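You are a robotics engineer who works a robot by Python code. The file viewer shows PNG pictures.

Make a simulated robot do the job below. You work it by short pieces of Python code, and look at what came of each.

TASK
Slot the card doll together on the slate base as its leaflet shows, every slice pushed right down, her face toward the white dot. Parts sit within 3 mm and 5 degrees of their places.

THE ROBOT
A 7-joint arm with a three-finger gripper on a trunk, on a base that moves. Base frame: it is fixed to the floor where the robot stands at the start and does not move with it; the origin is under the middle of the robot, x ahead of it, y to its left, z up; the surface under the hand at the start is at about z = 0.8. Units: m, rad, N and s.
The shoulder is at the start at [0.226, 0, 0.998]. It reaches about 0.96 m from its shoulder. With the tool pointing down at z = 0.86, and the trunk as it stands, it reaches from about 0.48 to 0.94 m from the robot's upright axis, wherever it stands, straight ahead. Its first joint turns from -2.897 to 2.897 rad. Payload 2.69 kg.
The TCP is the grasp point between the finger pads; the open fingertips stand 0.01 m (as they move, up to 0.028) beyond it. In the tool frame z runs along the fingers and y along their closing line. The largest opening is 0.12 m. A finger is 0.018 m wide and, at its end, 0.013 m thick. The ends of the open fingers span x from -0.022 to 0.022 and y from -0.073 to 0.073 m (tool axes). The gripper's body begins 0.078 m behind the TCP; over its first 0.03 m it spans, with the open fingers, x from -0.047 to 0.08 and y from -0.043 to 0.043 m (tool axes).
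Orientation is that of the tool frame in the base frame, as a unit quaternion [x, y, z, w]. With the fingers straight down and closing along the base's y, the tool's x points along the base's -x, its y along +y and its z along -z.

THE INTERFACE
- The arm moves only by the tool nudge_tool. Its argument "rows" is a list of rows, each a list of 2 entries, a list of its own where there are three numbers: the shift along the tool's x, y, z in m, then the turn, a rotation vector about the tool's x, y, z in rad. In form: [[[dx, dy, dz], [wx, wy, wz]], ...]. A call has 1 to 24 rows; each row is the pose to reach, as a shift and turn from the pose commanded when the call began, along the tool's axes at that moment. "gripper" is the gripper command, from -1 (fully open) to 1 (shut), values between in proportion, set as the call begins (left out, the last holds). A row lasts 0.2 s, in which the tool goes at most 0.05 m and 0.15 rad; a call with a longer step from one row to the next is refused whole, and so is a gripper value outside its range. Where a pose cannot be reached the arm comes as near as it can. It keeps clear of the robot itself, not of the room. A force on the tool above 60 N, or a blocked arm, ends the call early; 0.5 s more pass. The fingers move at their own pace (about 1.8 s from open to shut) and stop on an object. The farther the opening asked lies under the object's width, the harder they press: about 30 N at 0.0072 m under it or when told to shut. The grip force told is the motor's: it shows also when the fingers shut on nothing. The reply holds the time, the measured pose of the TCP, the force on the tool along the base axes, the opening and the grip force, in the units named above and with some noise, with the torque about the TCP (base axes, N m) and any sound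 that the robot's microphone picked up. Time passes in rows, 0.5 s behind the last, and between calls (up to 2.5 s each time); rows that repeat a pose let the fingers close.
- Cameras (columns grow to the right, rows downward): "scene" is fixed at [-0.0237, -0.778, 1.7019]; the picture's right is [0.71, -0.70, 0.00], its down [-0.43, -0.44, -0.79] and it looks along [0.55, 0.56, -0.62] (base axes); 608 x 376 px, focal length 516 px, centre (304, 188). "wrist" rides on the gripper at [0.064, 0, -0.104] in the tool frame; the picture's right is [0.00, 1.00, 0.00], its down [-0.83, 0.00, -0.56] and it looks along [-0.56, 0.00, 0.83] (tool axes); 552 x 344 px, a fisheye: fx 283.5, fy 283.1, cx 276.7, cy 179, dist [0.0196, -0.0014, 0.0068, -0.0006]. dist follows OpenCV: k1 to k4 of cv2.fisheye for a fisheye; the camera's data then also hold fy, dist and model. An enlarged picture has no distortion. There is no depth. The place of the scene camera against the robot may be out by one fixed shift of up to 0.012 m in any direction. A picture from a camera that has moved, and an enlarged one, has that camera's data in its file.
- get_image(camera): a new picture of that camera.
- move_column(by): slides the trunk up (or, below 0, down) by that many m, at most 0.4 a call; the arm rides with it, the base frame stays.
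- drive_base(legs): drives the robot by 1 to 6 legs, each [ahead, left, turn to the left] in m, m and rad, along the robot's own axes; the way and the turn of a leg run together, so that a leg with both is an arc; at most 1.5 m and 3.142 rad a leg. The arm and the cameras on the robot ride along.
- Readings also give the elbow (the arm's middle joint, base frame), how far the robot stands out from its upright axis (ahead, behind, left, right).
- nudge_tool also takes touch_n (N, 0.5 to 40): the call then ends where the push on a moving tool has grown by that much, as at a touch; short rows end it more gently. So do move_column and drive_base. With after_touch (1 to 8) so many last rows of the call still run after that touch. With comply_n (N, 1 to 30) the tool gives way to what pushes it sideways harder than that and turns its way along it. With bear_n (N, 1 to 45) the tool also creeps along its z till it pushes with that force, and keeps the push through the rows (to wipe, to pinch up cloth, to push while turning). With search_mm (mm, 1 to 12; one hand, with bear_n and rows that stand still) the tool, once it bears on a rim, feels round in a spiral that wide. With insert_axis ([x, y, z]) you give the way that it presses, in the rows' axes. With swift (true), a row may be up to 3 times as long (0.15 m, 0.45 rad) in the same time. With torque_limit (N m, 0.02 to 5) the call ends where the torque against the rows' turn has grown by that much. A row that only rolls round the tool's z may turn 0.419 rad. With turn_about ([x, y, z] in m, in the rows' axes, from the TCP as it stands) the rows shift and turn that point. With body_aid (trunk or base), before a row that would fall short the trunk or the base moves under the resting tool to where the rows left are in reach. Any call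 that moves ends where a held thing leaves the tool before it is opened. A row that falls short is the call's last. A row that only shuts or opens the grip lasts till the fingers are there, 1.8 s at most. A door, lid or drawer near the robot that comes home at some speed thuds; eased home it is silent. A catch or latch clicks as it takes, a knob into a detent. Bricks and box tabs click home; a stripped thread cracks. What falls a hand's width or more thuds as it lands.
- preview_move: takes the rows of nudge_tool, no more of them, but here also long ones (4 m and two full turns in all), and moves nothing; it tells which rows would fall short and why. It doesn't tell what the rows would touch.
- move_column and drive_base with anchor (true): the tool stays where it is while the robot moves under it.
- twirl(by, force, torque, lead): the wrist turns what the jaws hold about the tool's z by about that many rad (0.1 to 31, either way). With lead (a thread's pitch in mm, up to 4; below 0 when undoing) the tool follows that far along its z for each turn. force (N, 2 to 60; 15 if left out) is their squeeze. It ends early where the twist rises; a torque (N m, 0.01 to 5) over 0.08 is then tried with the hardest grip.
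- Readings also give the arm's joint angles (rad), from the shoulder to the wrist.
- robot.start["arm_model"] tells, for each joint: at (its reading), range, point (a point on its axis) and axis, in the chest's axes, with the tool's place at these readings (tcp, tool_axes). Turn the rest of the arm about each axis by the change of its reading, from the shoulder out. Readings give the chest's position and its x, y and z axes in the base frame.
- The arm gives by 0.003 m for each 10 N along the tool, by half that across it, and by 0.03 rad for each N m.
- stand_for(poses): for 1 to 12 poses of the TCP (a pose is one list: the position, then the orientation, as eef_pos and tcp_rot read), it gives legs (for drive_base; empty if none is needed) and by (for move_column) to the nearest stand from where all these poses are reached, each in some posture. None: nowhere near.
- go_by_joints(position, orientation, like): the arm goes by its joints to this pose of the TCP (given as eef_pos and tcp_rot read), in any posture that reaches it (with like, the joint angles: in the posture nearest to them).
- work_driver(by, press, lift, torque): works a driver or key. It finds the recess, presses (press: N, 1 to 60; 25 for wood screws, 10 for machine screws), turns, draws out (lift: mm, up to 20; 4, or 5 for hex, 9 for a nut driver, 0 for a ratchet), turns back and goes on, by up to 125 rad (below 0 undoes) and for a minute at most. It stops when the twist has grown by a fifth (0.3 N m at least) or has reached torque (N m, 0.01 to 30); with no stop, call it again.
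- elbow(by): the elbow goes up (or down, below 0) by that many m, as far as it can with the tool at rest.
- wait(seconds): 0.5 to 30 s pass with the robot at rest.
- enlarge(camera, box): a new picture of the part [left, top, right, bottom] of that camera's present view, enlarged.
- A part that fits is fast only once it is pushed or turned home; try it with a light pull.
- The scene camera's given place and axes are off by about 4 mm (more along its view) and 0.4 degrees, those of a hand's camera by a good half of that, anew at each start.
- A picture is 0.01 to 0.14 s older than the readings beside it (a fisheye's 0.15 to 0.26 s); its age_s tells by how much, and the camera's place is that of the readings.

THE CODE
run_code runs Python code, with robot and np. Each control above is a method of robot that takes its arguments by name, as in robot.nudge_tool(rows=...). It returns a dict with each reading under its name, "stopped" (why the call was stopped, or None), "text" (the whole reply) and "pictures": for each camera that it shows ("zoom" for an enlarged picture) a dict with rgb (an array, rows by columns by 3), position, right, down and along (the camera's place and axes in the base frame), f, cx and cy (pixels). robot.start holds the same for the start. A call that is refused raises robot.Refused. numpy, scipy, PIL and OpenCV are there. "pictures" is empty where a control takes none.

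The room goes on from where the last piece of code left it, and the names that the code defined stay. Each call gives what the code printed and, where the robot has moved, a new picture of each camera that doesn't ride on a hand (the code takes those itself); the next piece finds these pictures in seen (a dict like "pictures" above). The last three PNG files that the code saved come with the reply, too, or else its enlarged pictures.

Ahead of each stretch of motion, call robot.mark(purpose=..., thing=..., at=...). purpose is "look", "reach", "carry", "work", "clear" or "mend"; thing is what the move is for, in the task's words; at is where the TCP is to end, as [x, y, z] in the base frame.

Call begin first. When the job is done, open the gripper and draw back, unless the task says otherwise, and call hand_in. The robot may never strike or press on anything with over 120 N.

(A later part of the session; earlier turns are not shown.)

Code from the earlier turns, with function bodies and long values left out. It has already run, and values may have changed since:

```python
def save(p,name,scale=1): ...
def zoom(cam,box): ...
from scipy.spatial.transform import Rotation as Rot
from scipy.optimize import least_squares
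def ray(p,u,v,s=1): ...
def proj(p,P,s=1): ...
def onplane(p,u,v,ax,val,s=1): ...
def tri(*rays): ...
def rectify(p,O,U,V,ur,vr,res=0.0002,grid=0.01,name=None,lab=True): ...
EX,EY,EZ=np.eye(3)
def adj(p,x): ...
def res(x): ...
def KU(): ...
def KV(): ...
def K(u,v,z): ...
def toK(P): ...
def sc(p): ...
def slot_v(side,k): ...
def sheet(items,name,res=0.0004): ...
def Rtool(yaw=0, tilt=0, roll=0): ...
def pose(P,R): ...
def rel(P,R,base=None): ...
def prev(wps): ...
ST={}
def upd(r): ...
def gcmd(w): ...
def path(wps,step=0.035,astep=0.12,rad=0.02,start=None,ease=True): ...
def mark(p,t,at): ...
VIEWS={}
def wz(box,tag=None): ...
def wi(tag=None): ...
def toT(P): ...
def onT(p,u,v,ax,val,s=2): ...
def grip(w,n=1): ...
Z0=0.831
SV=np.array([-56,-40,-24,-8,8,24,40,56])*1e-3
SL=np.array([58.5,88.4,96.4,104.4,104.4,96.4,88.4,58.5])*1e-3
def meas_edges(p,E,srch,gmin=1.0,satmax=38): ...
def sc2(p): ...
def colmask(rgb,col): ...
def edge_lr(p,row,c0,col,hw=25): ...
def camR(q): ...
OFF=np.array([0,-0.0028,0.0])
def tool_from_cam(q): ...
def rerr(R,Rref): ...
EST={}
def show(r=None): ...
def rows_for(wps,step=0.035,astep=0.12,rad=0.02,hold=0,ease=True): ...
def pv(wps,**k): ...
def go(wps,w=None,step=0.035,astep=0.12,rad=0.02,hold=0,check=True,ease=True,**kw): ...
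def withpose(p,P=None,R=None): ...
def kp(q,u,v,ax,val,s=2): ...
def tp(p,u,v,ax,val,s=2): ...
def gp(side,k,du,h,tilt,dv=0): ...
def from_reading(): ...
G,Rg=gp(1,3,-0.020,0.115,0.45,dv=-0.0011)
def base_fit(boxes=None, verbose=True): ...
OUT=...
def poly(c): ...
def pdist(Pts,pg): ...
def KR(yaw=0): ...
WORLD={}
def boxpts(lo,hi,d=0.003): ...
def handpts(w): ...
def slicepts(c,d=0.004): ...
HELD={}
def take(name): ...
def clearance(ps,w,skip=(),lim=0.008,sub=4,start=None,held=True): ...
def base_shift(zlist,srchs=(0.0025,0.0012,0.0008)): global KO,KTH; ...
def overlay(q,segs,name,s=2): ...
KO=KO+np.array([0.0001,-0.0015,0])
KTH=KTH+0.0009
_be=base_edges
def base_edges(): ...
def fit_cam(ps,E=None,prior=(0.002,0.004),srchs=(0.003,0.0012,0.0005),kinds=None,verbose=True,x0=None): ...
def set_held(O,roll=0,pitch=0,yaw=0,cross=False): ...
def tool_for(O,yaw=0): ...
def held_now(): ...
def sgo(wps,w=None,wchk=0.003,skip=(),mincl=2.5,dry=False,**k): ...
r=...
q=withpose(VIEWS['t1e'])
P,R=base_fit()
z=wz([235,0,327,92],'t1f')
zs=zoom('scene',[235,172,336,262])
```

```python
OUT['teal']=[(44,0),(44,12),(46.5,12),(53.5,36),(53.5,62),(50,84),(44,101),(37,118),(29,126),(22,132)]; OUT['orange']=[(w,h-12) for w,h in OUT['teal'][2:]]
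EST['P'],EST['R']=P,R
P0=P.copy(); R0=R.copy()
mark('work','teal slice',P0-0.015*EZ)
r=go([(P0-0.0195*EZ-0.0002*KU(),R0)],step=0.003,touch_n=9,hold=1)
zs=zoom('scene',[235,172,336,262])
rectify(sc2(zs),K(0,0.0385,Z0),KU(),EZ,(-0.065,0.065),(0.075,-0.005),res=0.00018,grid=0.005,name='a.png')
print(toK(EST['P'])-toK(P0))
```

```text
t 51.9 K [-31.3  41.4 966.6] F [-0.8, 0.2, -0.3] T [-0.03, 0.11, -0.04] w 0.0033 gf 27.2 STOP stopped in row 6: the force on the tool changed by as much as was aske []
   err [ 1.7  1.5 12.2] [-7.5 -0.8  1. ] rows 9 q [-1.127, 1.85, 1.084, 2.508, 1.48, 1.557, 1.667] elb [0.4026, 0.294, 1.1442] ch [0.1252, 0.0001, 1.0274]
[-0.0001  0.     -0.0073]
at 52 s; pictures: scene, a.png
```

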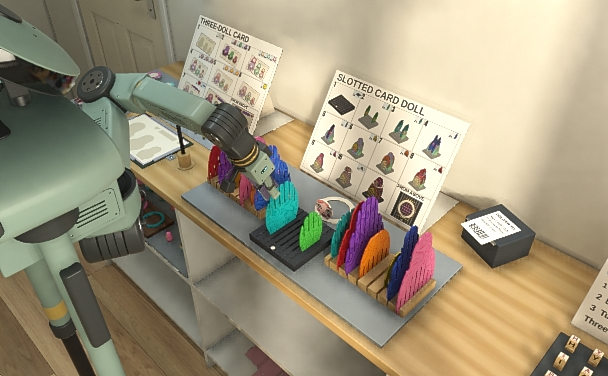

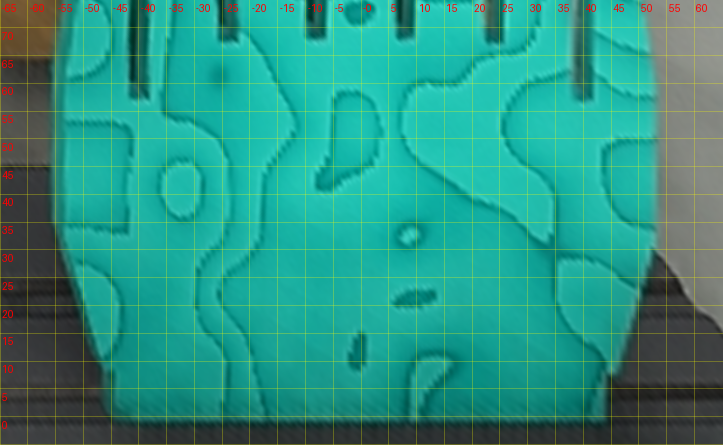

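```python
r=robot.wait(seconds=0.5); upd(r); show(r)
P,R=base_fit(); print(toK(P)*1000,rerr(R,EST['R']),toK(EST['P'])*1000)
z=wz([190,0,370,170],'t1g'); save(z,'a.png',2); q=withpose(z,P,R)
for row,zz in((42,0.8305),(74,0.863),(234,0.910),(318,0.928)):
    l,r_=edge_lr(q,row,258,'teal',hw=20); A=toK(onplane(q,l,row+.5,2,zz))*1000; B=toK(onplane(q,r_,row+.5,2,zz))*1000
    print(row,round(l,1),round(r_,1),A.round(2),B.round(2),((A+B)/2)[1].round(2))
```

```text
t 52.4 K [-31.7  41.5 966.3] F [-1.5, -0.1, -1.1] T [-0.01, 0.24, 0.03] w 0.0033 gf 26.8  ['mean force: [-1.33, -0.14, -0.48]']
fit [-1.4  0.8 -0.1 -5.1 -4.6  0.1] {'ch': (22, 0.04, 0.05), 'chs': (81, -0.0, 0.06), 'end': (8, -0.07, 0.07), 'fb': (9, 0.01, 0.2), 'side': (19, 0.1, 0.1)}
[-33.9792  40.3788 967.0763] [-5.1 -4.5  0.1] [-32.8903  39.8375 966.6869]
42 255.4 268.5 [-43.94  38.47 830.5 ] [-43.98  41.7  830.5 ] 40.09
74 252.7 268.1 [-53.05  38.57 863.  ] [-53.09  41.87 863.  ] 40.22
234 248.8 265.9 [-48.88  38.77 910.  ] [-48.93  41.99 910.  ] 40.38
318 247.3 265.0 [-45.    38.87 928.  ] [-45.05  42.06 928.  ] 40.47
at 52 s; pictures: scene, a.png
```

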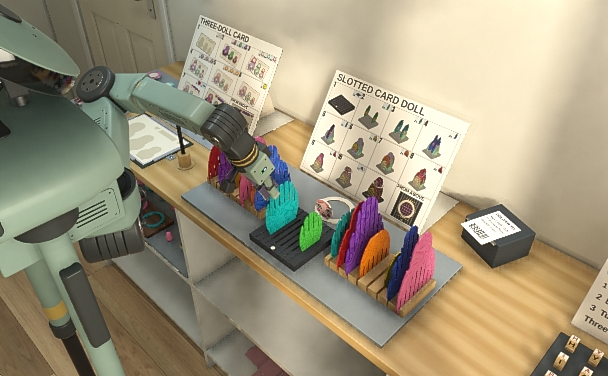

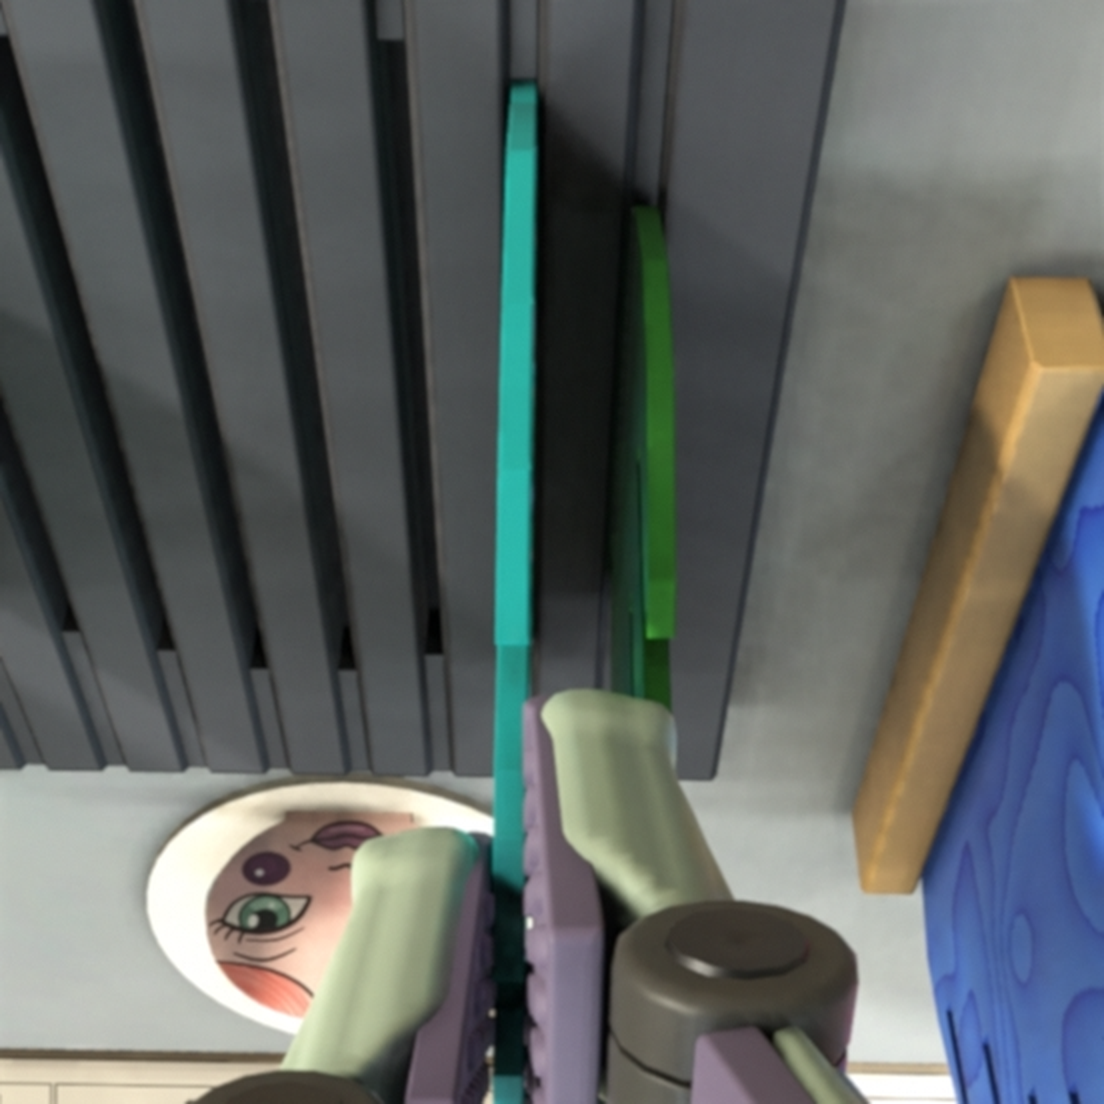

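```python
P0=EST['P'].copy(); R0=EST['R'].copy()
r=go([(P0-0.001*KU()-0.001*EZ,R0,0.0005),(P0-0.0125*EZ-0.001*KU(),R0)],step=0.003,touch_n=11,hold=1)
zs=zoom('scene',[235,172,336,262])
rectify(sc2(zs),K(0,0.0385,Z0),KU(),EZ,(-0.065,0.065),(0.075,-0.005),res=0.00018,grid=0.005,name='a.png')
print(toK(EST['P'])-toK(P0))
```

```text
t 54.0 K [-33.3  40.9 958.2] F [0.2, 0.4, 10.2] T [-0.01, 0.03, 0.01] w 0.0033 gf 27.4  []
   err [0.6 1.1 4. ] [-1.3 -9.1  0.5] rows 7 q [-1.124, 1.848, 1.108, 2.525, 1.508, 1.548, 1.649] elb [0.4014, 0.294, 1.1396] ch [0.125, 0.0001, 1.0277]
[-0.001  -0.     -0.0125]
at 54 s; pictures: scene, a.png
```

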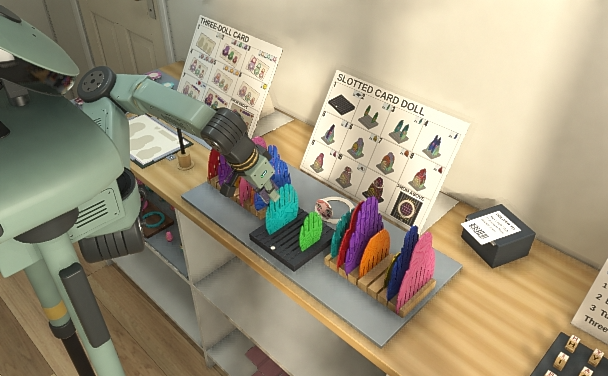

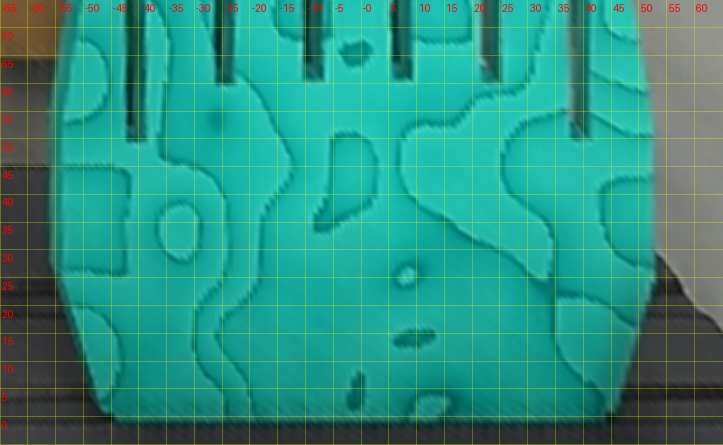

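```python
def put(O,yaw=0):
    WORLD[HELD['name']]=(HELD['c'],O,KR(yaw)); HELD.clear()
def gp(name,du,h,tilt,dv=0):
    R=Rtool(0,tilt); return WORLD[name][1]+du*KU()+dv*KV()+h*EZ-0.028*R[:,2],R
def leave(wps,w,unload=0.0,wchk=None,skip=(),mincl=2.5,**k):
    # let go (two slow rows), then follow wps
    P0=EST['P']+unload*EZ; R0=EST['R']
    ps=[(P0,R0),(P0+0.0005*EZ,R0)]
    kk={a:k.pop(a) for a in('step','astep','rad') if a in k}
    ps+=path(wps,start=ps[-1],**kk); hold=k.pop('hold',0); ps+=[ps[-1]]*hold
    c=clearance(ps[2:],wchk or w,skip,start=ps[1]); print('clear',c,'rows',len(ps))
    if any(b[0]<mincl for b in c.values()) or len(ps)>24: print('NOT MOVED'); return None
    rows=[rel(P,R,EST) for P,R in ps]
    t=robot.preview_move(rows=rows)['text']
    if not t.startswith('every'): print('NOT MOVED',t); return None
    r=robot.nudge_tool(rows=rows,gripper=gcmd(w),**k); upd(r); show(r)
    print('   err',((toK(ST['P']+OFF)-toK(ps[-1][0]))*1000).round(1),rerr(ST['R'],ps[-1][1]),'q',r['joint angles'],'elb',r['elbow'])
    EST['P'],EST['R']=ps[-1]; return r
put(K(0,0.040,Z0-0.012))
G,Rg=gp('tealR',0,0.116,0)
mark('clear','teal slice',EST['P']+0.04*EZ)
mark('reach','teal slice',G)
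r=leave([(EST['P']+0.045*EZ,EST['R'],0.02),(K(0.03,-0.08,1.01),Rg,0.03),(G+0.04*EZ,Rg)],w=0.010,unload=0.003,hold=2,step=0.028,skip=[('finger','tealL')])
if r:
    P,R=base_fit(); print(toK(P)*1000,rerr(R,EST['R']),toK(EST['P'])*1000)
    z=wz([190,0,370,170],'t2a'); save(z,'a.png',2)
```

```text
clear {('finger', 'redR'): (8.0, 10.0)} rows 14
t 56.9 K [  50.6 -120.7  995.2] F [0.1, -0.2, -0.9] T [0.0, -0.01, -0.01] w 0.0101 gf 0.0  ['mean force: [0.09, -0.16, -0.22]']
   err [0.8 2.9 0.2] [-0.  -6.   0.8] q [-0.454, 1.953, 1.367, 1.703, 1.166, 1.707, 1.806] elb [0.5371, 0.1153, 1.1688]
fit [ -4.2   0.7  -1.2   5.3 -17.9   3.1] {'ch': (26, -0.03, 0.04), 'chs': (69, 0.09, 0.24), 'end': (11, 0.02, 0.02), 'fb': (14, -0.01, 0.03)}
[  47.4384 -122.0279  994.9582] [  5.  -18.    3.1] [  49.8103 -123.5436  995.    ]
at 57 s; pictures: scene, a.png
```

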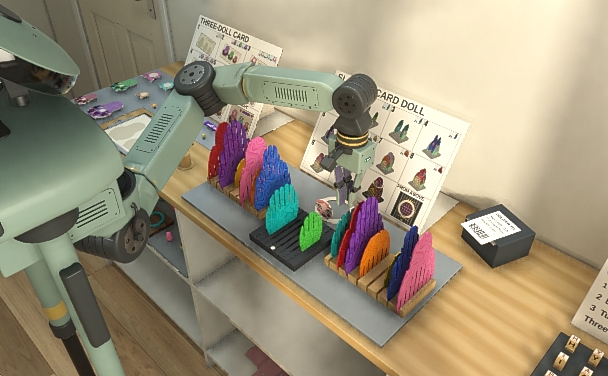

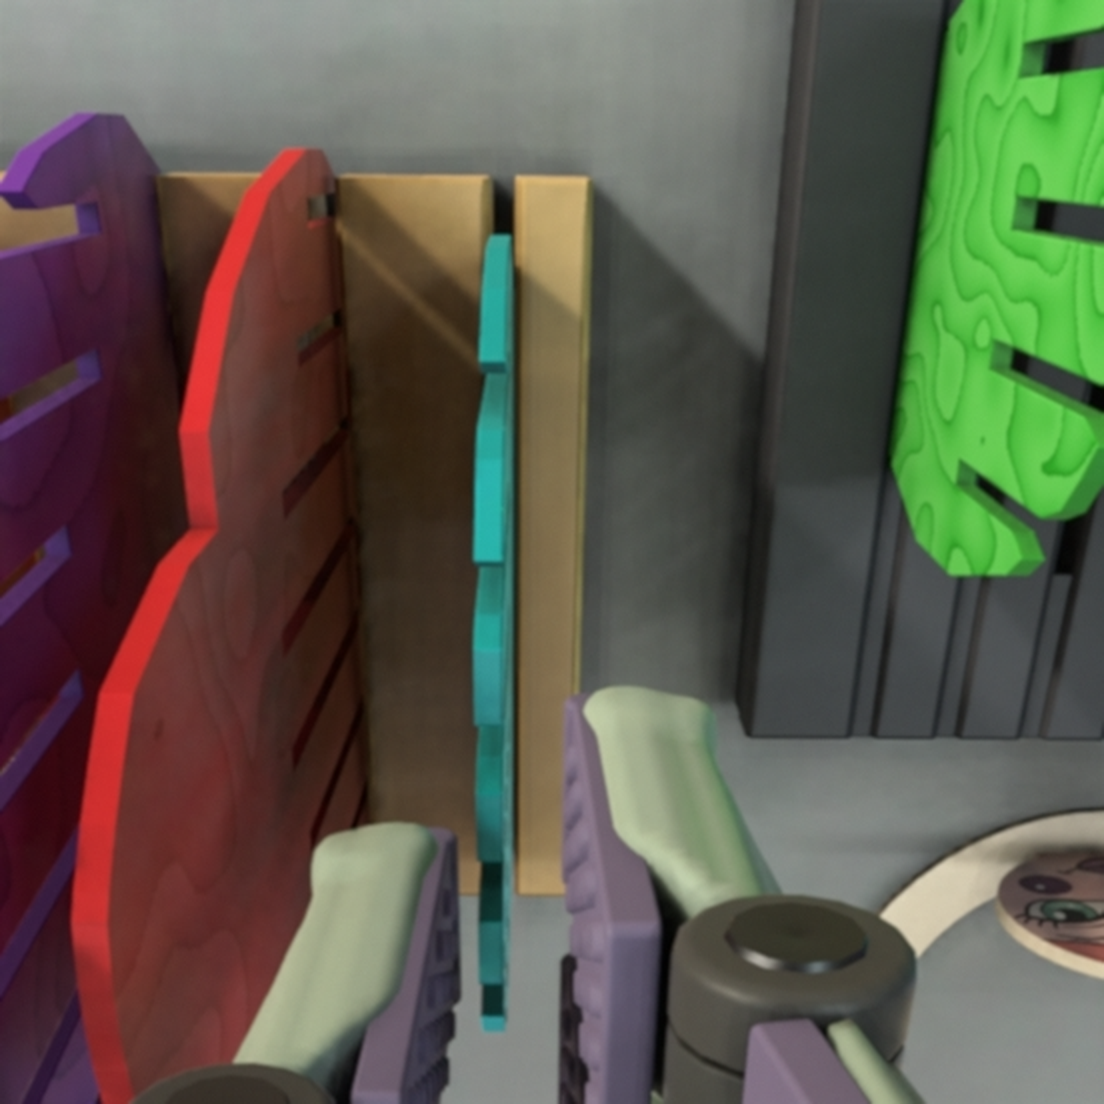

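```python
def blend():
    Pr,Rr=from_reading(); d=Rot.from_matrix(Rr@EST['R'].T).as_rotvec()
    EST['R']=Rot.from_rotvec(0.6*d).as_matrix()@EST['R']; EST['P']=0.6*EST['P']+0.4*Pr
blend()
q=withpose(VIEWS['t2a']); a=kp(q,489,655,2,0.943); b=kp(q,489,835,2,0.943); print(toK(EST['P']),a,b,kp(q,489,724,2,0.943),'red',kp(q,110,930,2,0.988),'gap',kp(q,503,176,2,0.833))
dv=a[1]/1000-toK(G)[1]
r=sgo([(G+dv*KV()+0.02*EZ,Rg,0.005),(G+dv*KV(),Rg)],step=0.014,hold=1,wchk=0.010,skip=['tealR'],mincl=0.5)
if r:
    grip(0)
    z=wz([190,0,370,170],'t2b'); save(z,'a.png',1)
```

```text
[ 0.0501 -0.1224  0.9951] [  30.7 -124.6  943. ] [  50.9 -124.8  943. ] [  38.1 -124.7  943. ] red [  40.8 -155.5  988. ] gap [ -10.1 -124.6  833. ]
clear {('finger', 'redR'): (6.9, 3.0), ('link', 'redR'): (-0.5, 4.0)} rows 4
NOT MOVED {('link', 'redR'): (-0.5, 4.0)} every row is in reach
at 57 s; pictures: scene
```

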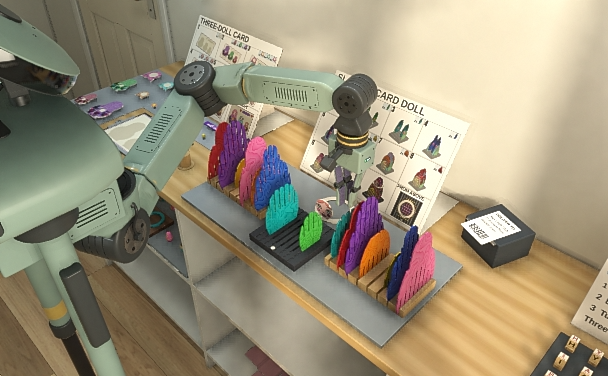

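```python
go([(G+dv*KV()+0.02*EZ,Rg,0.005),(G+dv*KV(),Rg)],step=0.014,hold=1)
grip(0)
z=wz([190,0,370,170],'t2b'); save(z,'a.png',1)
take('tealR'); HELD['o'][1]=0; print(HELD['o'])
def hover(v,h=0.007,u=0): return tool_for(K(u,v,Z0+h))
sgo([tool_for(K(0.05,-0.1245,0.86))+(0.01,),tool_for(K(0.04,-0.115,Z0+0.118))+(0.02,),tool_for(K(0.0,-0.040,Z0+0.125))+(0.02,),hover(-0.040)],step=0.028,skip=[('held','rackR'),('held','mat'),('link','redR')],dry=True)
```

```text
t 58.1 K [  49.8 -124.9  955.3] F [-0.8, -0.8, 0.4] T [0.03, 0.02, -0.03] w 0.0101 gf 0.0  []
   err [-0.  -0.3  0.3] [-0.  -6.   0.8] rows 5 q [-0.454, 1.904, 1.419, 1.754, 1.22, 1.649, 1.782] elb [0.5475, 0.1194, 1.1496] ch [0.1254, 0.0001, 1.0275]
t 58.9 K [  49.8 -124.8  955.2] F [-0.2, 1.0, -0.2] T [0.05, 0.02, 0.01] w 0.003 gf 27.4  ['mean force: [0.12, 0.23, -0.32]']
[0.    0.    0.144]
clear {('held', 'base'): (7.0, 13.0)} rows 13
NOT MOVED {} every row is in reach
at 59 s; pictures: scene, a.png
```

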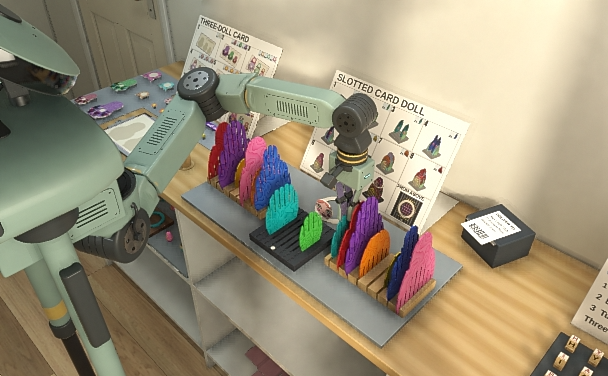

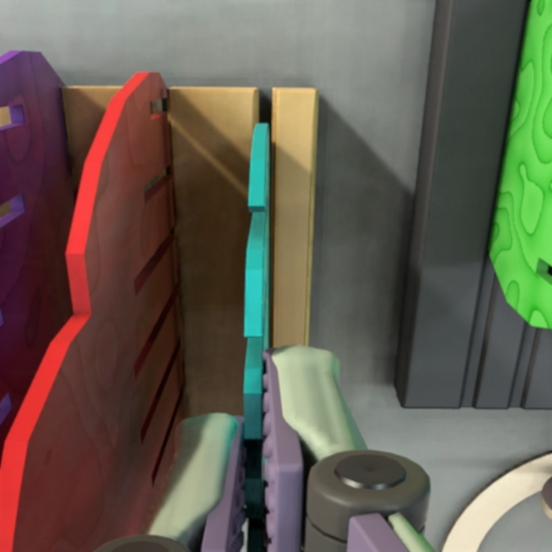

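```python
def fit_cam(ps,E=None,prior=(0.002,0.004),srchs=(0.003,0.0012,0.0005),kinds=None,verbose=True,x0=None):
    E=E or base_edges()
    if kinds: E=[e for e in E if e[3] in kinds]
    x=np.zeros(6) if x0 is None else x0
    for it,srch in enumerate(srchs):
        EE=[e for e in E if e[3]!='chs' or it==len(srchs)-1]
        ms=[meas_edges(adj(p,x),EE,srch) for p in ps]
        data=[(p,np.array([m[0] for m in mm]),np.array([m[1] for m in mm]),np.array([m[2] for m in mm]),np.array([m[3] for m in mm])) for p,mm in zip(ps,ms) if mm]
        kk=np.array([m[4] for mm in ms for m in mm]); cnt={k:(kk==k).sum() for k in set(kk)}
        wt=np.array([min(1,np.sqrt({'chs':6,'ch':12,'side':8,'dot':4}.get(k,10)/cnt[k])) for k in kk])
        def raw(x): return np.concatenate([((proj(adj(p,x),M)-Q)*N).sum(1)/pm for p,M,Q,N,pm in data])
        for c in (1.0,0.4,0.2,0.2):
            r0=raw(x); w=wt/np.sqrt(1+(r0/c)**2) if c<1 else wt
            x=least_squares(lambda x:np.r_[raw(x)*w/0.15,x[:3]/prior[0],x[3:]/prior[1]],x,x_scale=1e-3,loss='soft_l1' if c==1 else 'linear').x
    r=raw(x)
    if verbose: print('fit',(x*1000).round(1),{str(k):(int((kk==k).sum()),round(float(np.median(r[kk==k])),2),round(float(np.median(abs(r[kk==k]))),2)) for k in sorted(set(kk))})
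    return x
mark('carry','teal slice',hover(-0.040)[0])
r=sgo([tool_for(K(0.05,-0.1245,0.86))+(0.01,),tool_for(K(0.04,-0.115,Z0+0.118))+(0.02,),tool_for(K(0.0,-0.040,Z0+0.125))+(0.02,),hover(-0.040)],step=0.028,skip=[('held','rackR'),('held','mat'),('link','redR')],hold=2)
if r:
    P,R=base_fit(); print(toK(P)*1000,rerr(R,EST['R']),toK(EST['P'])*1000)
    z=wz([190,0,370,170],'t2c'); save(z,'a.png',2)
    zs=zoom('scene',[255,185,356,270])
    rectify(sc2(zs),K(0,-0.0415,Z0),KU(),EZ,(-0.065,0.065),(0.145,-0.005),res=0.00016,grid=0.005,name='b.png')
```

```text
clear {('held', 'base'): (7.0, 13.0)} rows 13
t 62.0 K [ -0.  -40.7 982.7] F [0.0, 0.5, 0.4] T [-0.03, 0.02, 0.03] w 0.003 gf 27.4  ['mean force: [0.48, 0.19, -0.52]']
   err [-0.  -0.7  0.7] [-4.   2.   1.9] rows 15 q [-0.731, 1.906, 1.258, 1.995, 1.134, 1.696, 1.778] elb [0.4966, 0.1992, 1.1543] ch [0.1254, 0.0001, 1.0279]
fit [ 0.8 -0.3 -0.4 -3.5  2.5  0.2] {'ch': (24, -0.02, 0.09), 'chs': (64, -0.03, 0.06), 'dot': (12, 0.03, 0.03), 'end': (6, -0.15, 0.15), 'fb': (8, 0.0, 0.01), 'side': (19, 0.14, 0.16)}
[  0.5426 -40.661  981.4679] [-3.5  2.5  0.2] [ -0. -40. 982.]
at 62 s; pictures: scene, a.png, b.png
```

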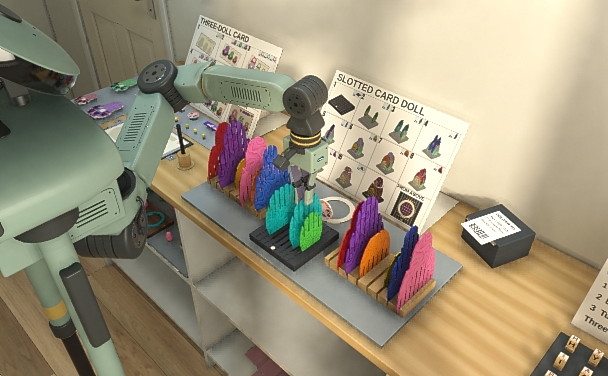

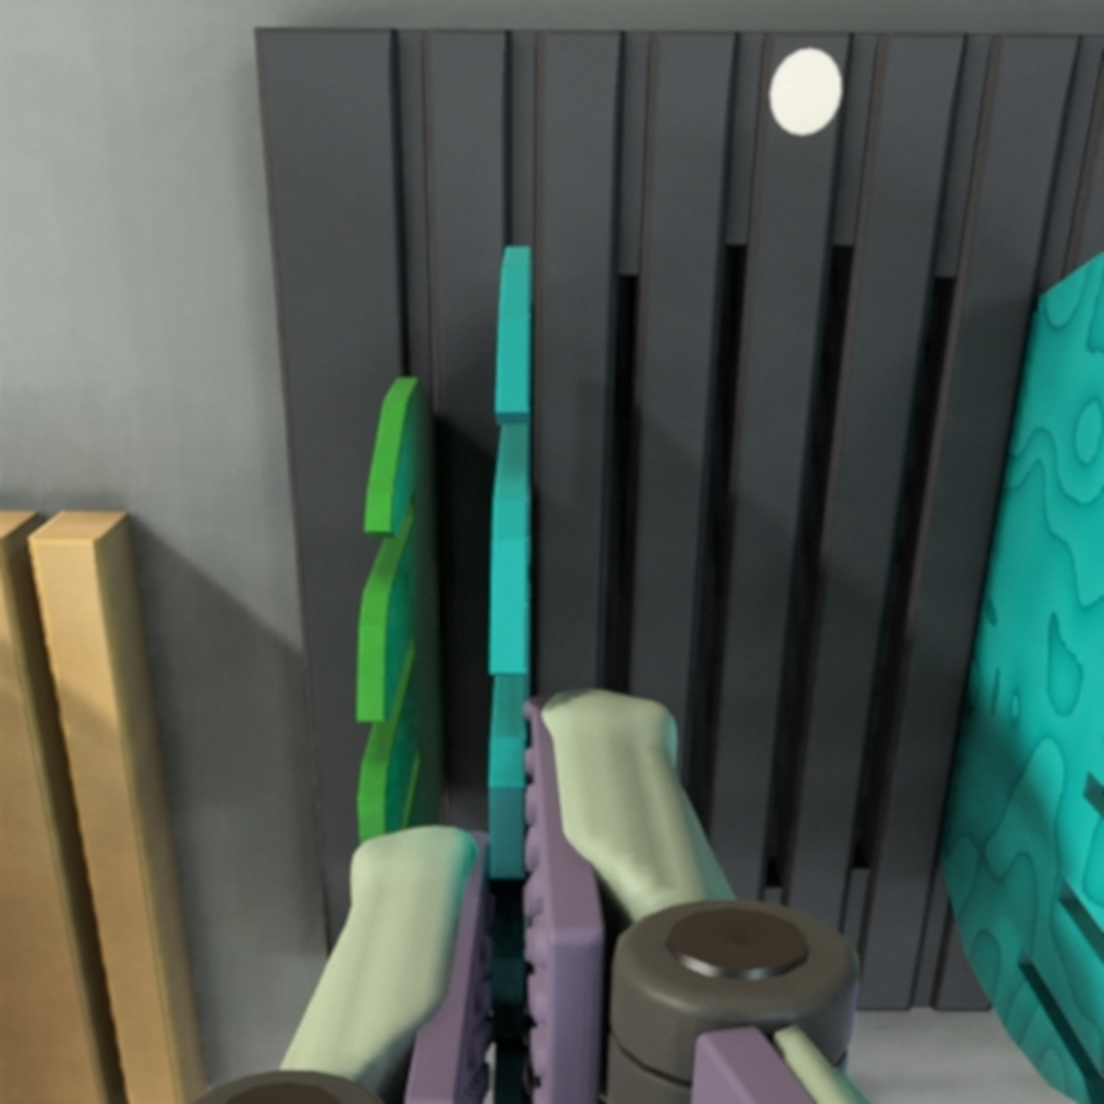

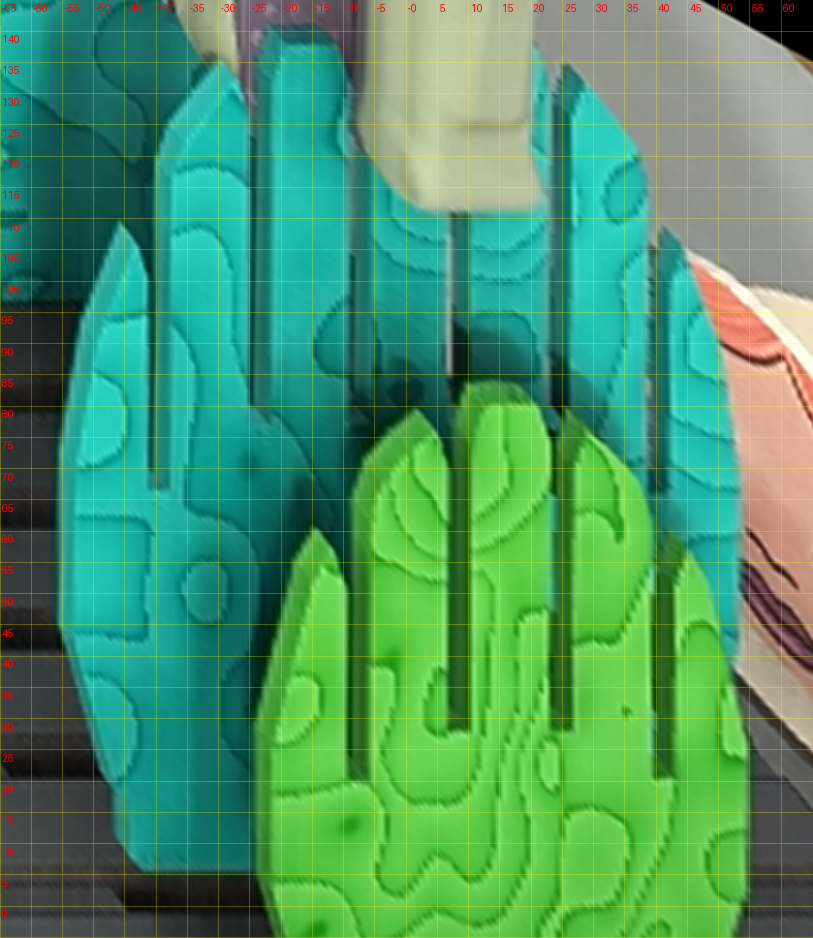

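```python
def held_plane(z,rows=None,verbose=True,vmax=None):
    # out-of-plane pose of the held slice, from its near edge in a wrist enlargement; updates HELD
    q=withpose(z,np.zeros(3),np.eye(3)); o=HELD['o']; Rs=HELD['R']; pg=poly(HELD['c']); M=colmask(z['rgb'],HELD['c'])
    cam=Rs.T@(q['position']-o); D=[]
    for row in (rows if rows is not None else range(4,548,3)):
        c0=proj(q,[np.array([0.03,0,0.08])])[0,0]
        _,d=ray(q,c0,row+.5); dl=Rs.T@d; dd=dl[[0,2]]; c2=cam[[0,2]]
        A=pg; B=np.roll(pg,-1,0); e=B-A; den=dd[0]*e[:,1]-dd[1]*e[:,0]; den[abs(den)<1e-12]=1e-12
        t=((A[:,0]-c2[0])*e[:,1]-(A[:,1]-c2[1])*e[:,0])/den; s_=((A[:,0]-c2[0])*dd[1]-(A[:,1]-c2[1])*dd[0])/den
        ok=(s_>=0)&(s_<=1)&(t>0)
        if not ok.any(): continue
        t=t[ok].min(); hit=c2+t*dd; X=o+Rs@np.array([hit[0],0,hit[1]])
        if X[0]<0.024 and X[2]<0.036 or (X-q['position'])@q['down']/((X-q['position'])@q['along'])>(vmax or -0.265): continue
        cpx=proj(q,[X])[0,0]; wpx=0.003*q['f']/((X-q['position'])@q['along'])
        ci=int(round(cpx)); seg=M[row,max(ci-int(wpx),0):ci+int(wpx)+1]>70
        if seg.sum()<0.6*wpx: continue
        ci=max(ci-int(wpx),0)+int(np.flatnonzero(seg).mean())
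        l,r_=edge_lr(q,row,ci,HELD['c'],hw=int(wpx*1.2)+4)
        if abs((r_-l)/wpx-1.04)>0.16: continue
        pts=[]
        for c in (l,r_):
            _,d2=ray(q,c,row+.5); d2=Rs.T@d2; pts.append(cam+d2*((hit-c2)@dd)/(d2[[0,2]]@dd))
        y=pts[0][1]*0.5+pts[1][1]*0.5; D.append((hit[0],hit[1],y,abs(pts[1][1]-pts[0][1])))
    D=np.array(D); hz=D[:,1]; 
    # pass through the pads' middle, fit lean and turn
    tipl=Rs.T@(np.array([0,0,0.022])-o)
    def f(x): return np.r_[(x[0]+x[1]*D[:,1]+x[2]*D[:,0]-D[:,2])/0.0001/np.sqrt(len(D)/6),(x[0]+x[1]*tipl[2]+x[2]*tipl[0]-tipl[1])/0.0003,(x[2]+(Rs.T@[0,1,0])[0]/(Rs.T@[0,1,0])[1])/0.004]
    s=least_squares(f,np.zeros(3),loss='soft_l1',x_scale=1e-3); x=s.x
    HELD['o']=o+Rs@np.array([0,x[0],0]); HELD['R']=Rs@Rot.from_rotvec([-x[1],0,x[2]]).as_matrix()
    if verbose: print('held n',len(D),'h range',(hz.min()*1000).round(),(hz.max()*1000).round(),'x',(x*1000).round(2),'rms',np.std(x[0]+x[1]*D[:,1]+x[2]*D[:,0]-D[:,2])*1000,'thick',np.median(D[:,3])*1000)
def held_report(yaw=0):
    print('held bottom',(held_now()*1000).round(2),'rot(u,v,z)',rerr(EST['R']@HELD['R'],KR(yaw)))
EST['P'],EST['R']=P,R
held_report(); held_plane(VIEWS['t2c']); held_report()
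q=withpose(VIEWS['t2c']); print(kp(q,518,250,2,0.873),kp(q,513,412,2,0.938),kp(q,510,670,2,0.963))
```

```text
held bottom [  0.18 -41.16 837.47] rot(u,v,z) [-3.5  2.5  0.2]
held n 79 h range 43.0 130.0 x [ 0.63 -2.67 -1.  ] rms 0.07910722737616746 thick 3.1957808601418187
held bottom [  0.18 -40.53 837.47] rot(u,v,z) [-0.8  2.5 -0.8]
[-53.4 -40.5 873. ] [-43.6 -40.4 938. ] [-27.4 -40.3 963. ]
at 62 s; pictures: none, as the robot has not moved
```

```python
def insert(v,u=0.0,touch=12,over=0.0045,h1=0.002,depth=0.012):
    mark('work',HELD['c']+' slice',tool_for(K(u,v,Z0-depth))[0])
    r=go([tool_for(K(u,v,Z0+h1))+(0.001,),tool_for(K(u,v,Z0-depth-over))],step=0.003,touch_n=touch,hold=1)
    print('bottom by reading',((toK(ST['P']+OFF+EST['R']@HELD['o'])[2]-Z0)*1000).round(1)); return r
r=insert(-0.040,u=-0.0003)
zs=zoom('scene',[255,185,356,270])
rectify(sc2(zs),K(0,-0.0415,Z0),KU(),EZ,(-0.065,0.065),(0.075,-0.005),res=0.00018,grid=0.005,name='a.png')
```

```text
t 64.2 K [  1.  -39.2 962.6] F [0.7, 0.5, 9.9] T [0.0, 0.03, 0.03] w 0.003 gf 27.3  []
   err [1.3 1.  4.1] [-1.4 -6.   0.9] rows 10 q [-0.735, 1.883, 1.288, 2.026, 1.169, 1.67, 1.768] elb [0.4988, 0.2029, 1.1463] ch [0.1258, -0.0002, 1.0283]
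bottom by reading -12.4
at 64 s; pictures: scene, a.png
```

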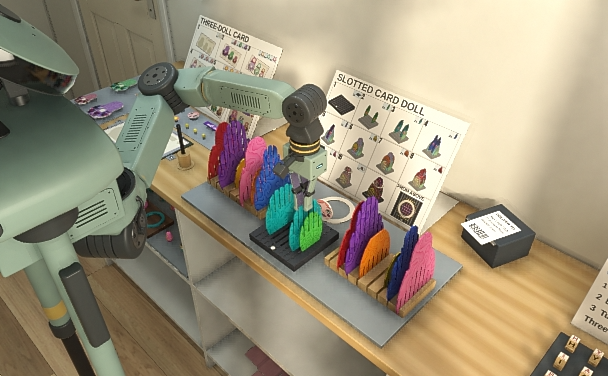

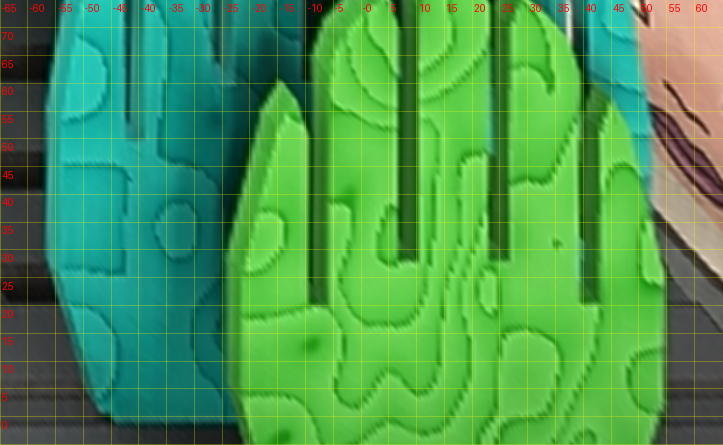

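```python
put(K(0,-0.040,Z0-0.012))
G,Rg=gp('blueR',0,0.168,0)
mark('clear','teal slice',EST['P']+0.04*EZ)
mark('reach','blue slice',G)
r=leave([(EST['P']+0.05*EZ,EST['R'],0.02),(K(0.02,-0.11,1.065),Rg,0.04),(G+0.058*EZ,Rg)],w=0.016,unload=0.003,hold=2,step=0.033,skip=[('finger','tealR'),('finger','greenR')])
if r:
    blend()
    z=wz([190,0,370,170],'b1a'); save(z,'a.png',2)
```

```text
clear {} rows 15
t 67.4 K [  49.2 -292.1 1065.2] F [-0.2, 0.2, 0.1] T [0.05, 0.0, -0.02] w 0.0158 gf 0.0  ['mean force: [0.8, -0.66, -0.26]']
   err [-0.5 -0.5  0.2] [ 2.  -2.   2.8] q [0.101, 2.037, 1.477, 1.134, 1.178, 1.841, 1.812] elb [0.543, -0.0684, 1.1929]
at 67 s; pictures: scene, a.png
```

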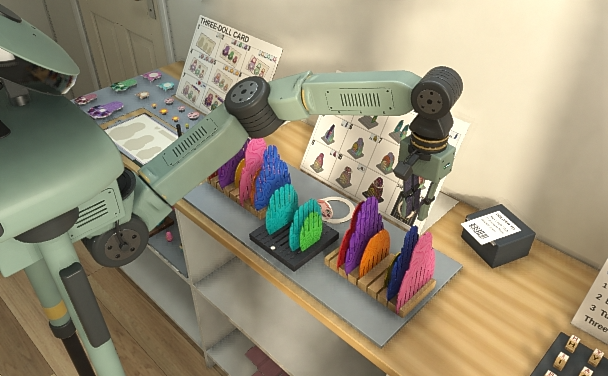

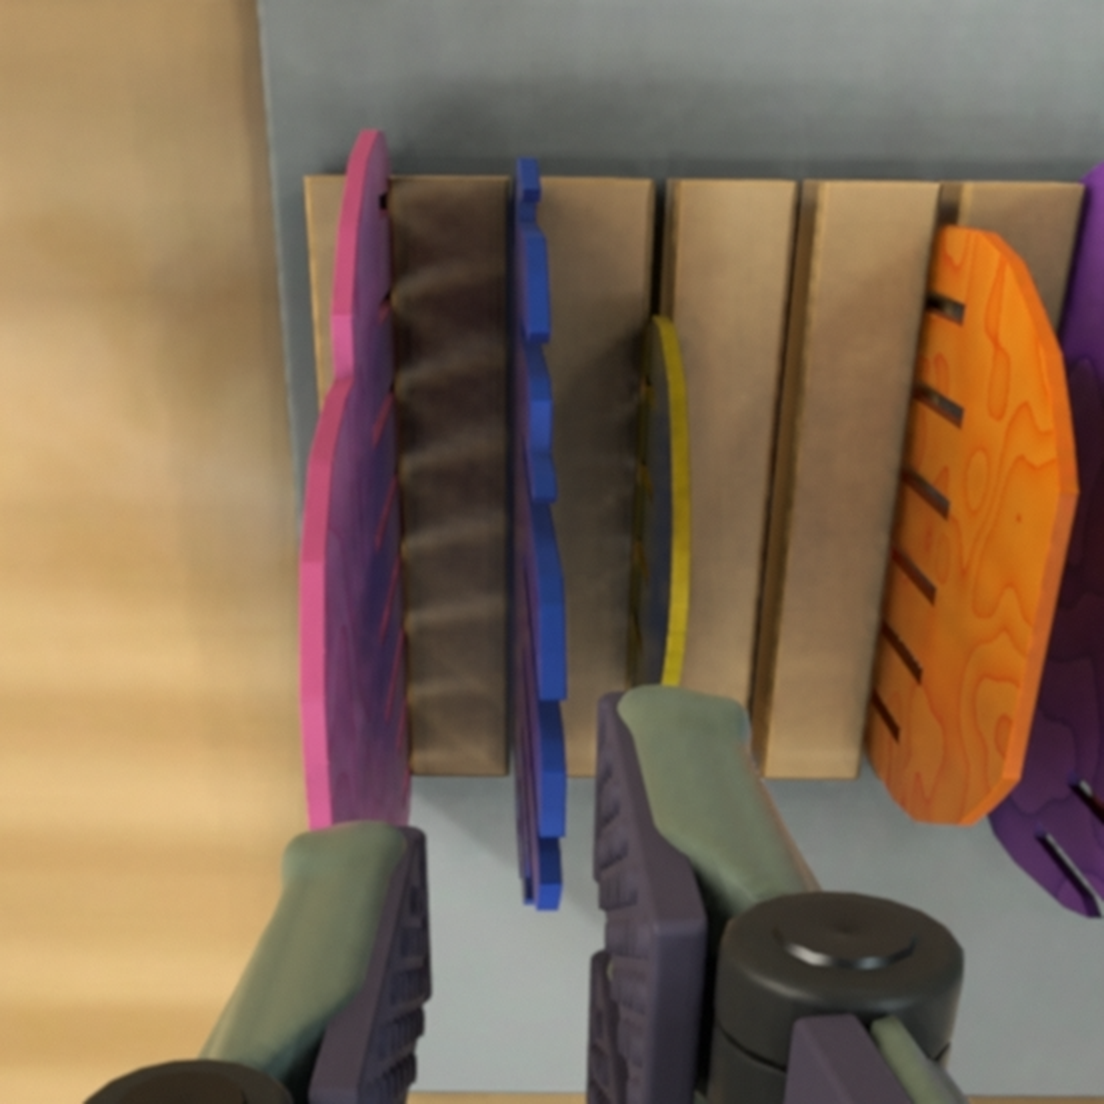

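```python
q=withpose(VIEWS['b1a']); print(toK(EST['P']),'top',kp(q,551,836,2,1.001),kp(q,553,697,2,0.999),'gap',kp(q,514,775,2,0.833),kp(q,517,178,2,0.833),'pink',kp(q,330,800,2,1.0),kp(q,528,160,2,0.87))
```

```text
[ 0.0495 -0.2918  1.0651] top [  55.2 -286.8 1001. ] [  38.7 -286.8  999. ] gap [ 109.7 -292.5  833. ] [  -9.8 -292.1  833. ] pink [  51.2 -313.7 1000. ] [ -13. -290.  870.]
at 67 s; pictures: none, as the robot has not moved
```

```python
G1=G+(-0.2888-toK(G)[1])*KV()
go([(G1+0.03*EZ,Rg,0.005),(G1,Rg)],w=0.013,step=0.016,hold=1)
grip(0)
z=wz([190,0,370,170],'b1b'); save(z,'a.png',1)
take('blueR'); HELD['o'][1]=0; print(HELD['o'])
vv=toK(EST['P'])[1]
wp=[tool_for(K(0.045,vv,0.85))+(0.015,),tool_for(K(-0.06,vv,0.965))+(0.04,),tool_for(K(-0.06,-0.14,0.965))+(0.04,),tool_for(K(-0.02,-0.024,0.965))+(0.015,),tool_for(K(0,-0.024,0.90))+(0.02,),hover(-0.024)]
sgo(wp,step=0.032,skip=[('held','rackR'),('held','mat')],dry=True)
```

```text
t 68.7 K [  49.9 -287.5 1008.7] F [-0.1, -0.8, -0.1] T [-0.01, 0.04, -0.01] w 0.0129 gf 0.1  []
   err [0.3 1.3 1.7] [ 2.  -2.   2.8] rows 6 q [0.045, 1.983, 1.524, 1.265, 1.19, 1.735, 1.772] elb [0.5547, -0.0483, 1.1736] ch [0.1249, 0.0006, 1.026]
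t 69.7 K [  49.8 -287.8 1008.6] F [-0.1, -0.4, -0.7] T [-0.07, -0.01, 0.0] w 0.0033 gf 27.0  ['mean force: [0.04, -0.22, 0.0]']
[-0.     0.     0.196]
clear {('held', 'tealR'): (6.8, 14.6), ('held', 'base'): (7.0, 19.0)} rows 19
NOT MOVED {} every row is in reach
at 70 s; pictures: scene, a.png
```

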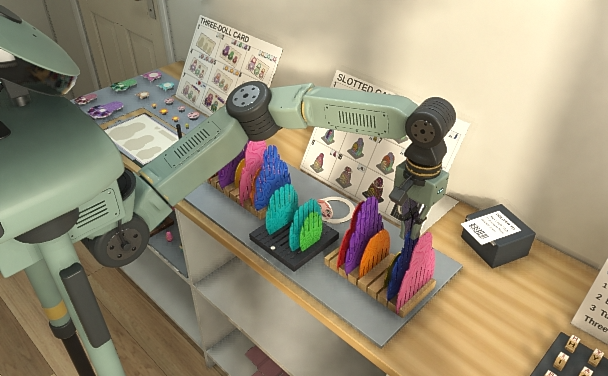

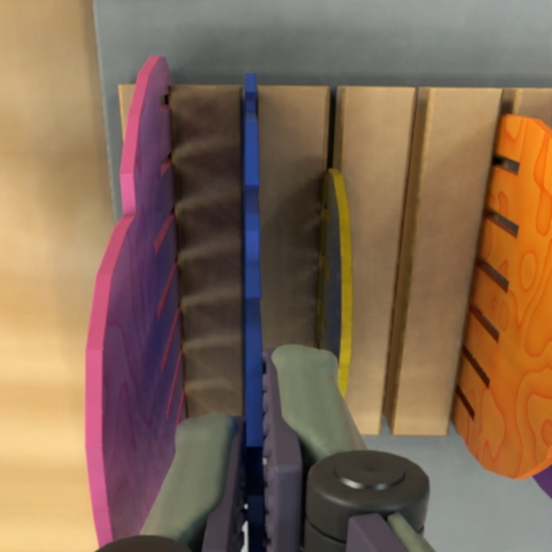

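```python
wp=[tool_for(K(0.045,vv,0.85))+(0.015,),tool_for(K(-0.06,vv,0.968))+(0.04,),tool_for(K(-0.06,-0.14,0.968))+(0.04,),tool_for(K(-0.035,-0.023,0.968))+(0.012,),tool_for(K(0,-0.024,0.91))+(0.02,),hover(-0.024)]
mark('carry','blue slice',hover(-0.024)[0])
def look_hover(tag,v,hw=0.072,top=0.2,res=0.0002,sbox=[250,160,366,270]):
    P,R=base_fit(); print('tool',toK(P)*1000,rerr(R,EST['R']),toK(EST['P'])*1000); EST['P'],EST['R']=P,R
    z=wz([190,0,370,170],tag); save(z,'a.png',1); held_plane(z); held_report()
    zs=zoom('scene',sbox); VIEWS[tag+'_s']=zs
    Rs=EST['R']@HELD['R']; O=EST['P']+EST['R']@HELD['o']; vb=toK(O)[1]
    up=Rs[:,2]-KU()*(Rs[:,2]@KU()); up/=np.linalg.norm(up)
    rectify(sc2(zs),K(0,vb-0.0015,Z0),KU(),up,(-hw,hw),(top,-0.005),res=res,grid=0.005 if res<0.00021 else 0.01,name='b.png')
r=sgo(wp,step=0.032,skip=[('held','rackR'),('held','mat')],hold=2)
if r: look_hover('b1c',-0.024)
```

```text
clear {('held', 'base'): (7.0, 20.0)} rows 20
t 74.2 K [  -0.7  -22.2 1034.4] F [-1.0, -0.3, -0.6] T [0.01, 0.02, 0.03] w 0.0029 gf 27.9  ['mean force: [-0.28, 0.21, -0.5]']
   err [-0.7  1.8  0.4] [ 2.  -2.   1.9] rows 22 q [-0.754, 1.936, 1.152, 1.929, 1.072, 1.805, 1.81] elb [0.4927, 0.2025, 1.1691] ch [0.1256, 0.0006, 1.028]
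fit [0.1 0.3 1.5 1.4 0.7 2.4] {'ch': (23, -0.01, 0.06), 'chs': (52, -0.02, 0.04), 'dot': (12, 0.01, 0.03), 'end': (5, -0.14, 0.14), 'fb': (9, -0.01, 0.02), 'side': (24, 0.19, 0.19)}
tool [   0.0737  -23.4228 1035.4309] [1.4 0.7 2.4] [   0.  -24. 1034.]
held n 93 h range 62.0 173.0 x [-1.61 10.1   0.45] rms 0.023145157018599295 thick 3.1344668596612646
held bottom [ -0.06 -24.75 839.43] rot(u,v,z) [-8.7  0.7  2.9]
at 74 s; pictures: scene, a.png, b.png
```

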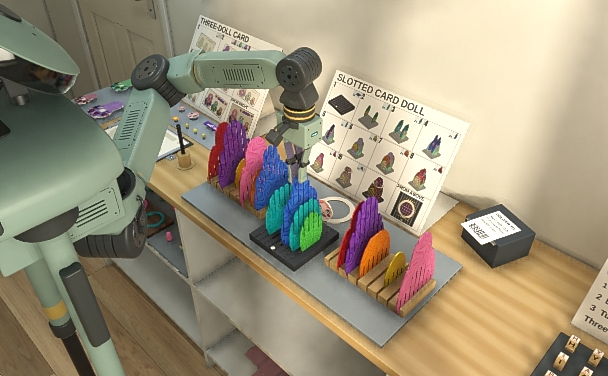

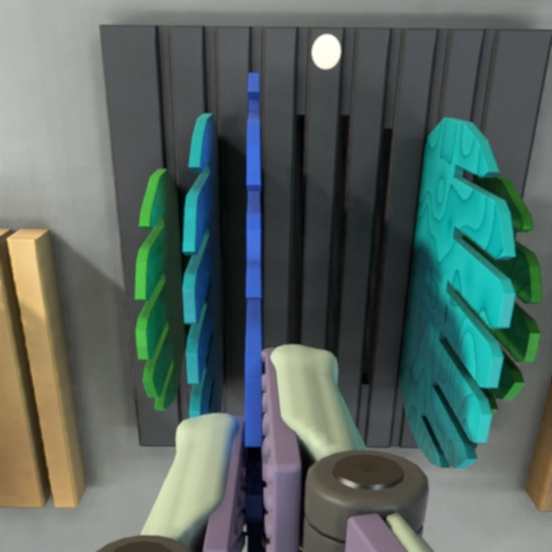

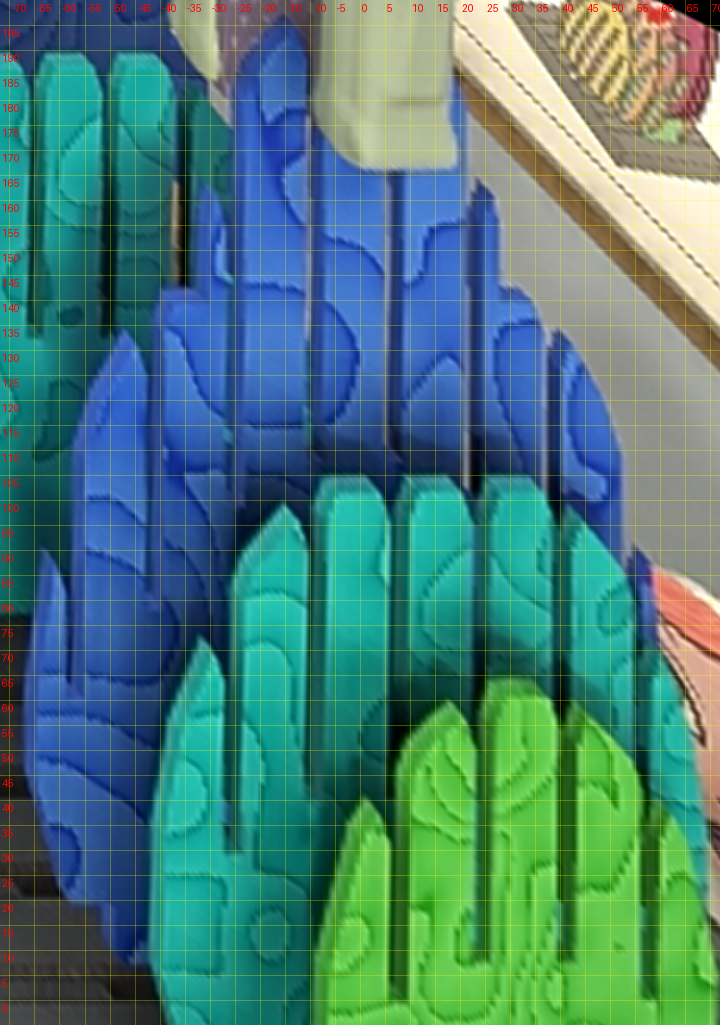

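```python
def tweak(u=None,z=None,pitch=None,v=None,yaw=0):
    # set the held slice's in-plane pose from the scene picture
    O=held_now(); Rs=EST['R']@HELD['R']
    if u is not None: O[0]=u
    if v is not None: O[1]=v
    if z is not None: O[2]=z
    if pitch is not None:
        n=KR(yaw)[:,1]; cur=Rot.from_matrix(Rs@KR(yaw).T).as_rotvec()@n; Rs=Rot.from_rotvec(n*(pitch-cur)).as_matrix()@Rs
    HELD['o']=EST['R'].T@(K(*O)-EST['P']); HELD['R']=EST['R'].T@Rs
tweak(u=-0.0007,z=Z0+0.0072,pitch=0.001)
r=insert(-0.024)
zs=zoom('scene',[250,160,366,270])
rectify(sc2(zs),K(0,-0.0255,Z0),KU(),EZ,(-0.072,0.072),(0.15,-0.005),res=0.00022,grid=0.005,name='a.png')
```

```text
t 76.9 K [   0.3  -24.  1016.4] F [1.0, 0.1, -0.5] T [0.0, 0.02, 0.03] w 0.0029 gf 26.6 STOP stopped in row 10: the force on the tool changed by as much as was ask []
   err [-0.2  0.4  4.7] [-0.1 -5.7 -3.7] rows 10 q [-0.754, 1.915, 1.18, 1.962, 1.105, 1.782, 1.806] elb [0.491, 0.2066, 1.162] ch [0.1256, 0.0006, 1.0279]
bottom by reading -11.8
at 77 s; pictures: scene, a.png
```

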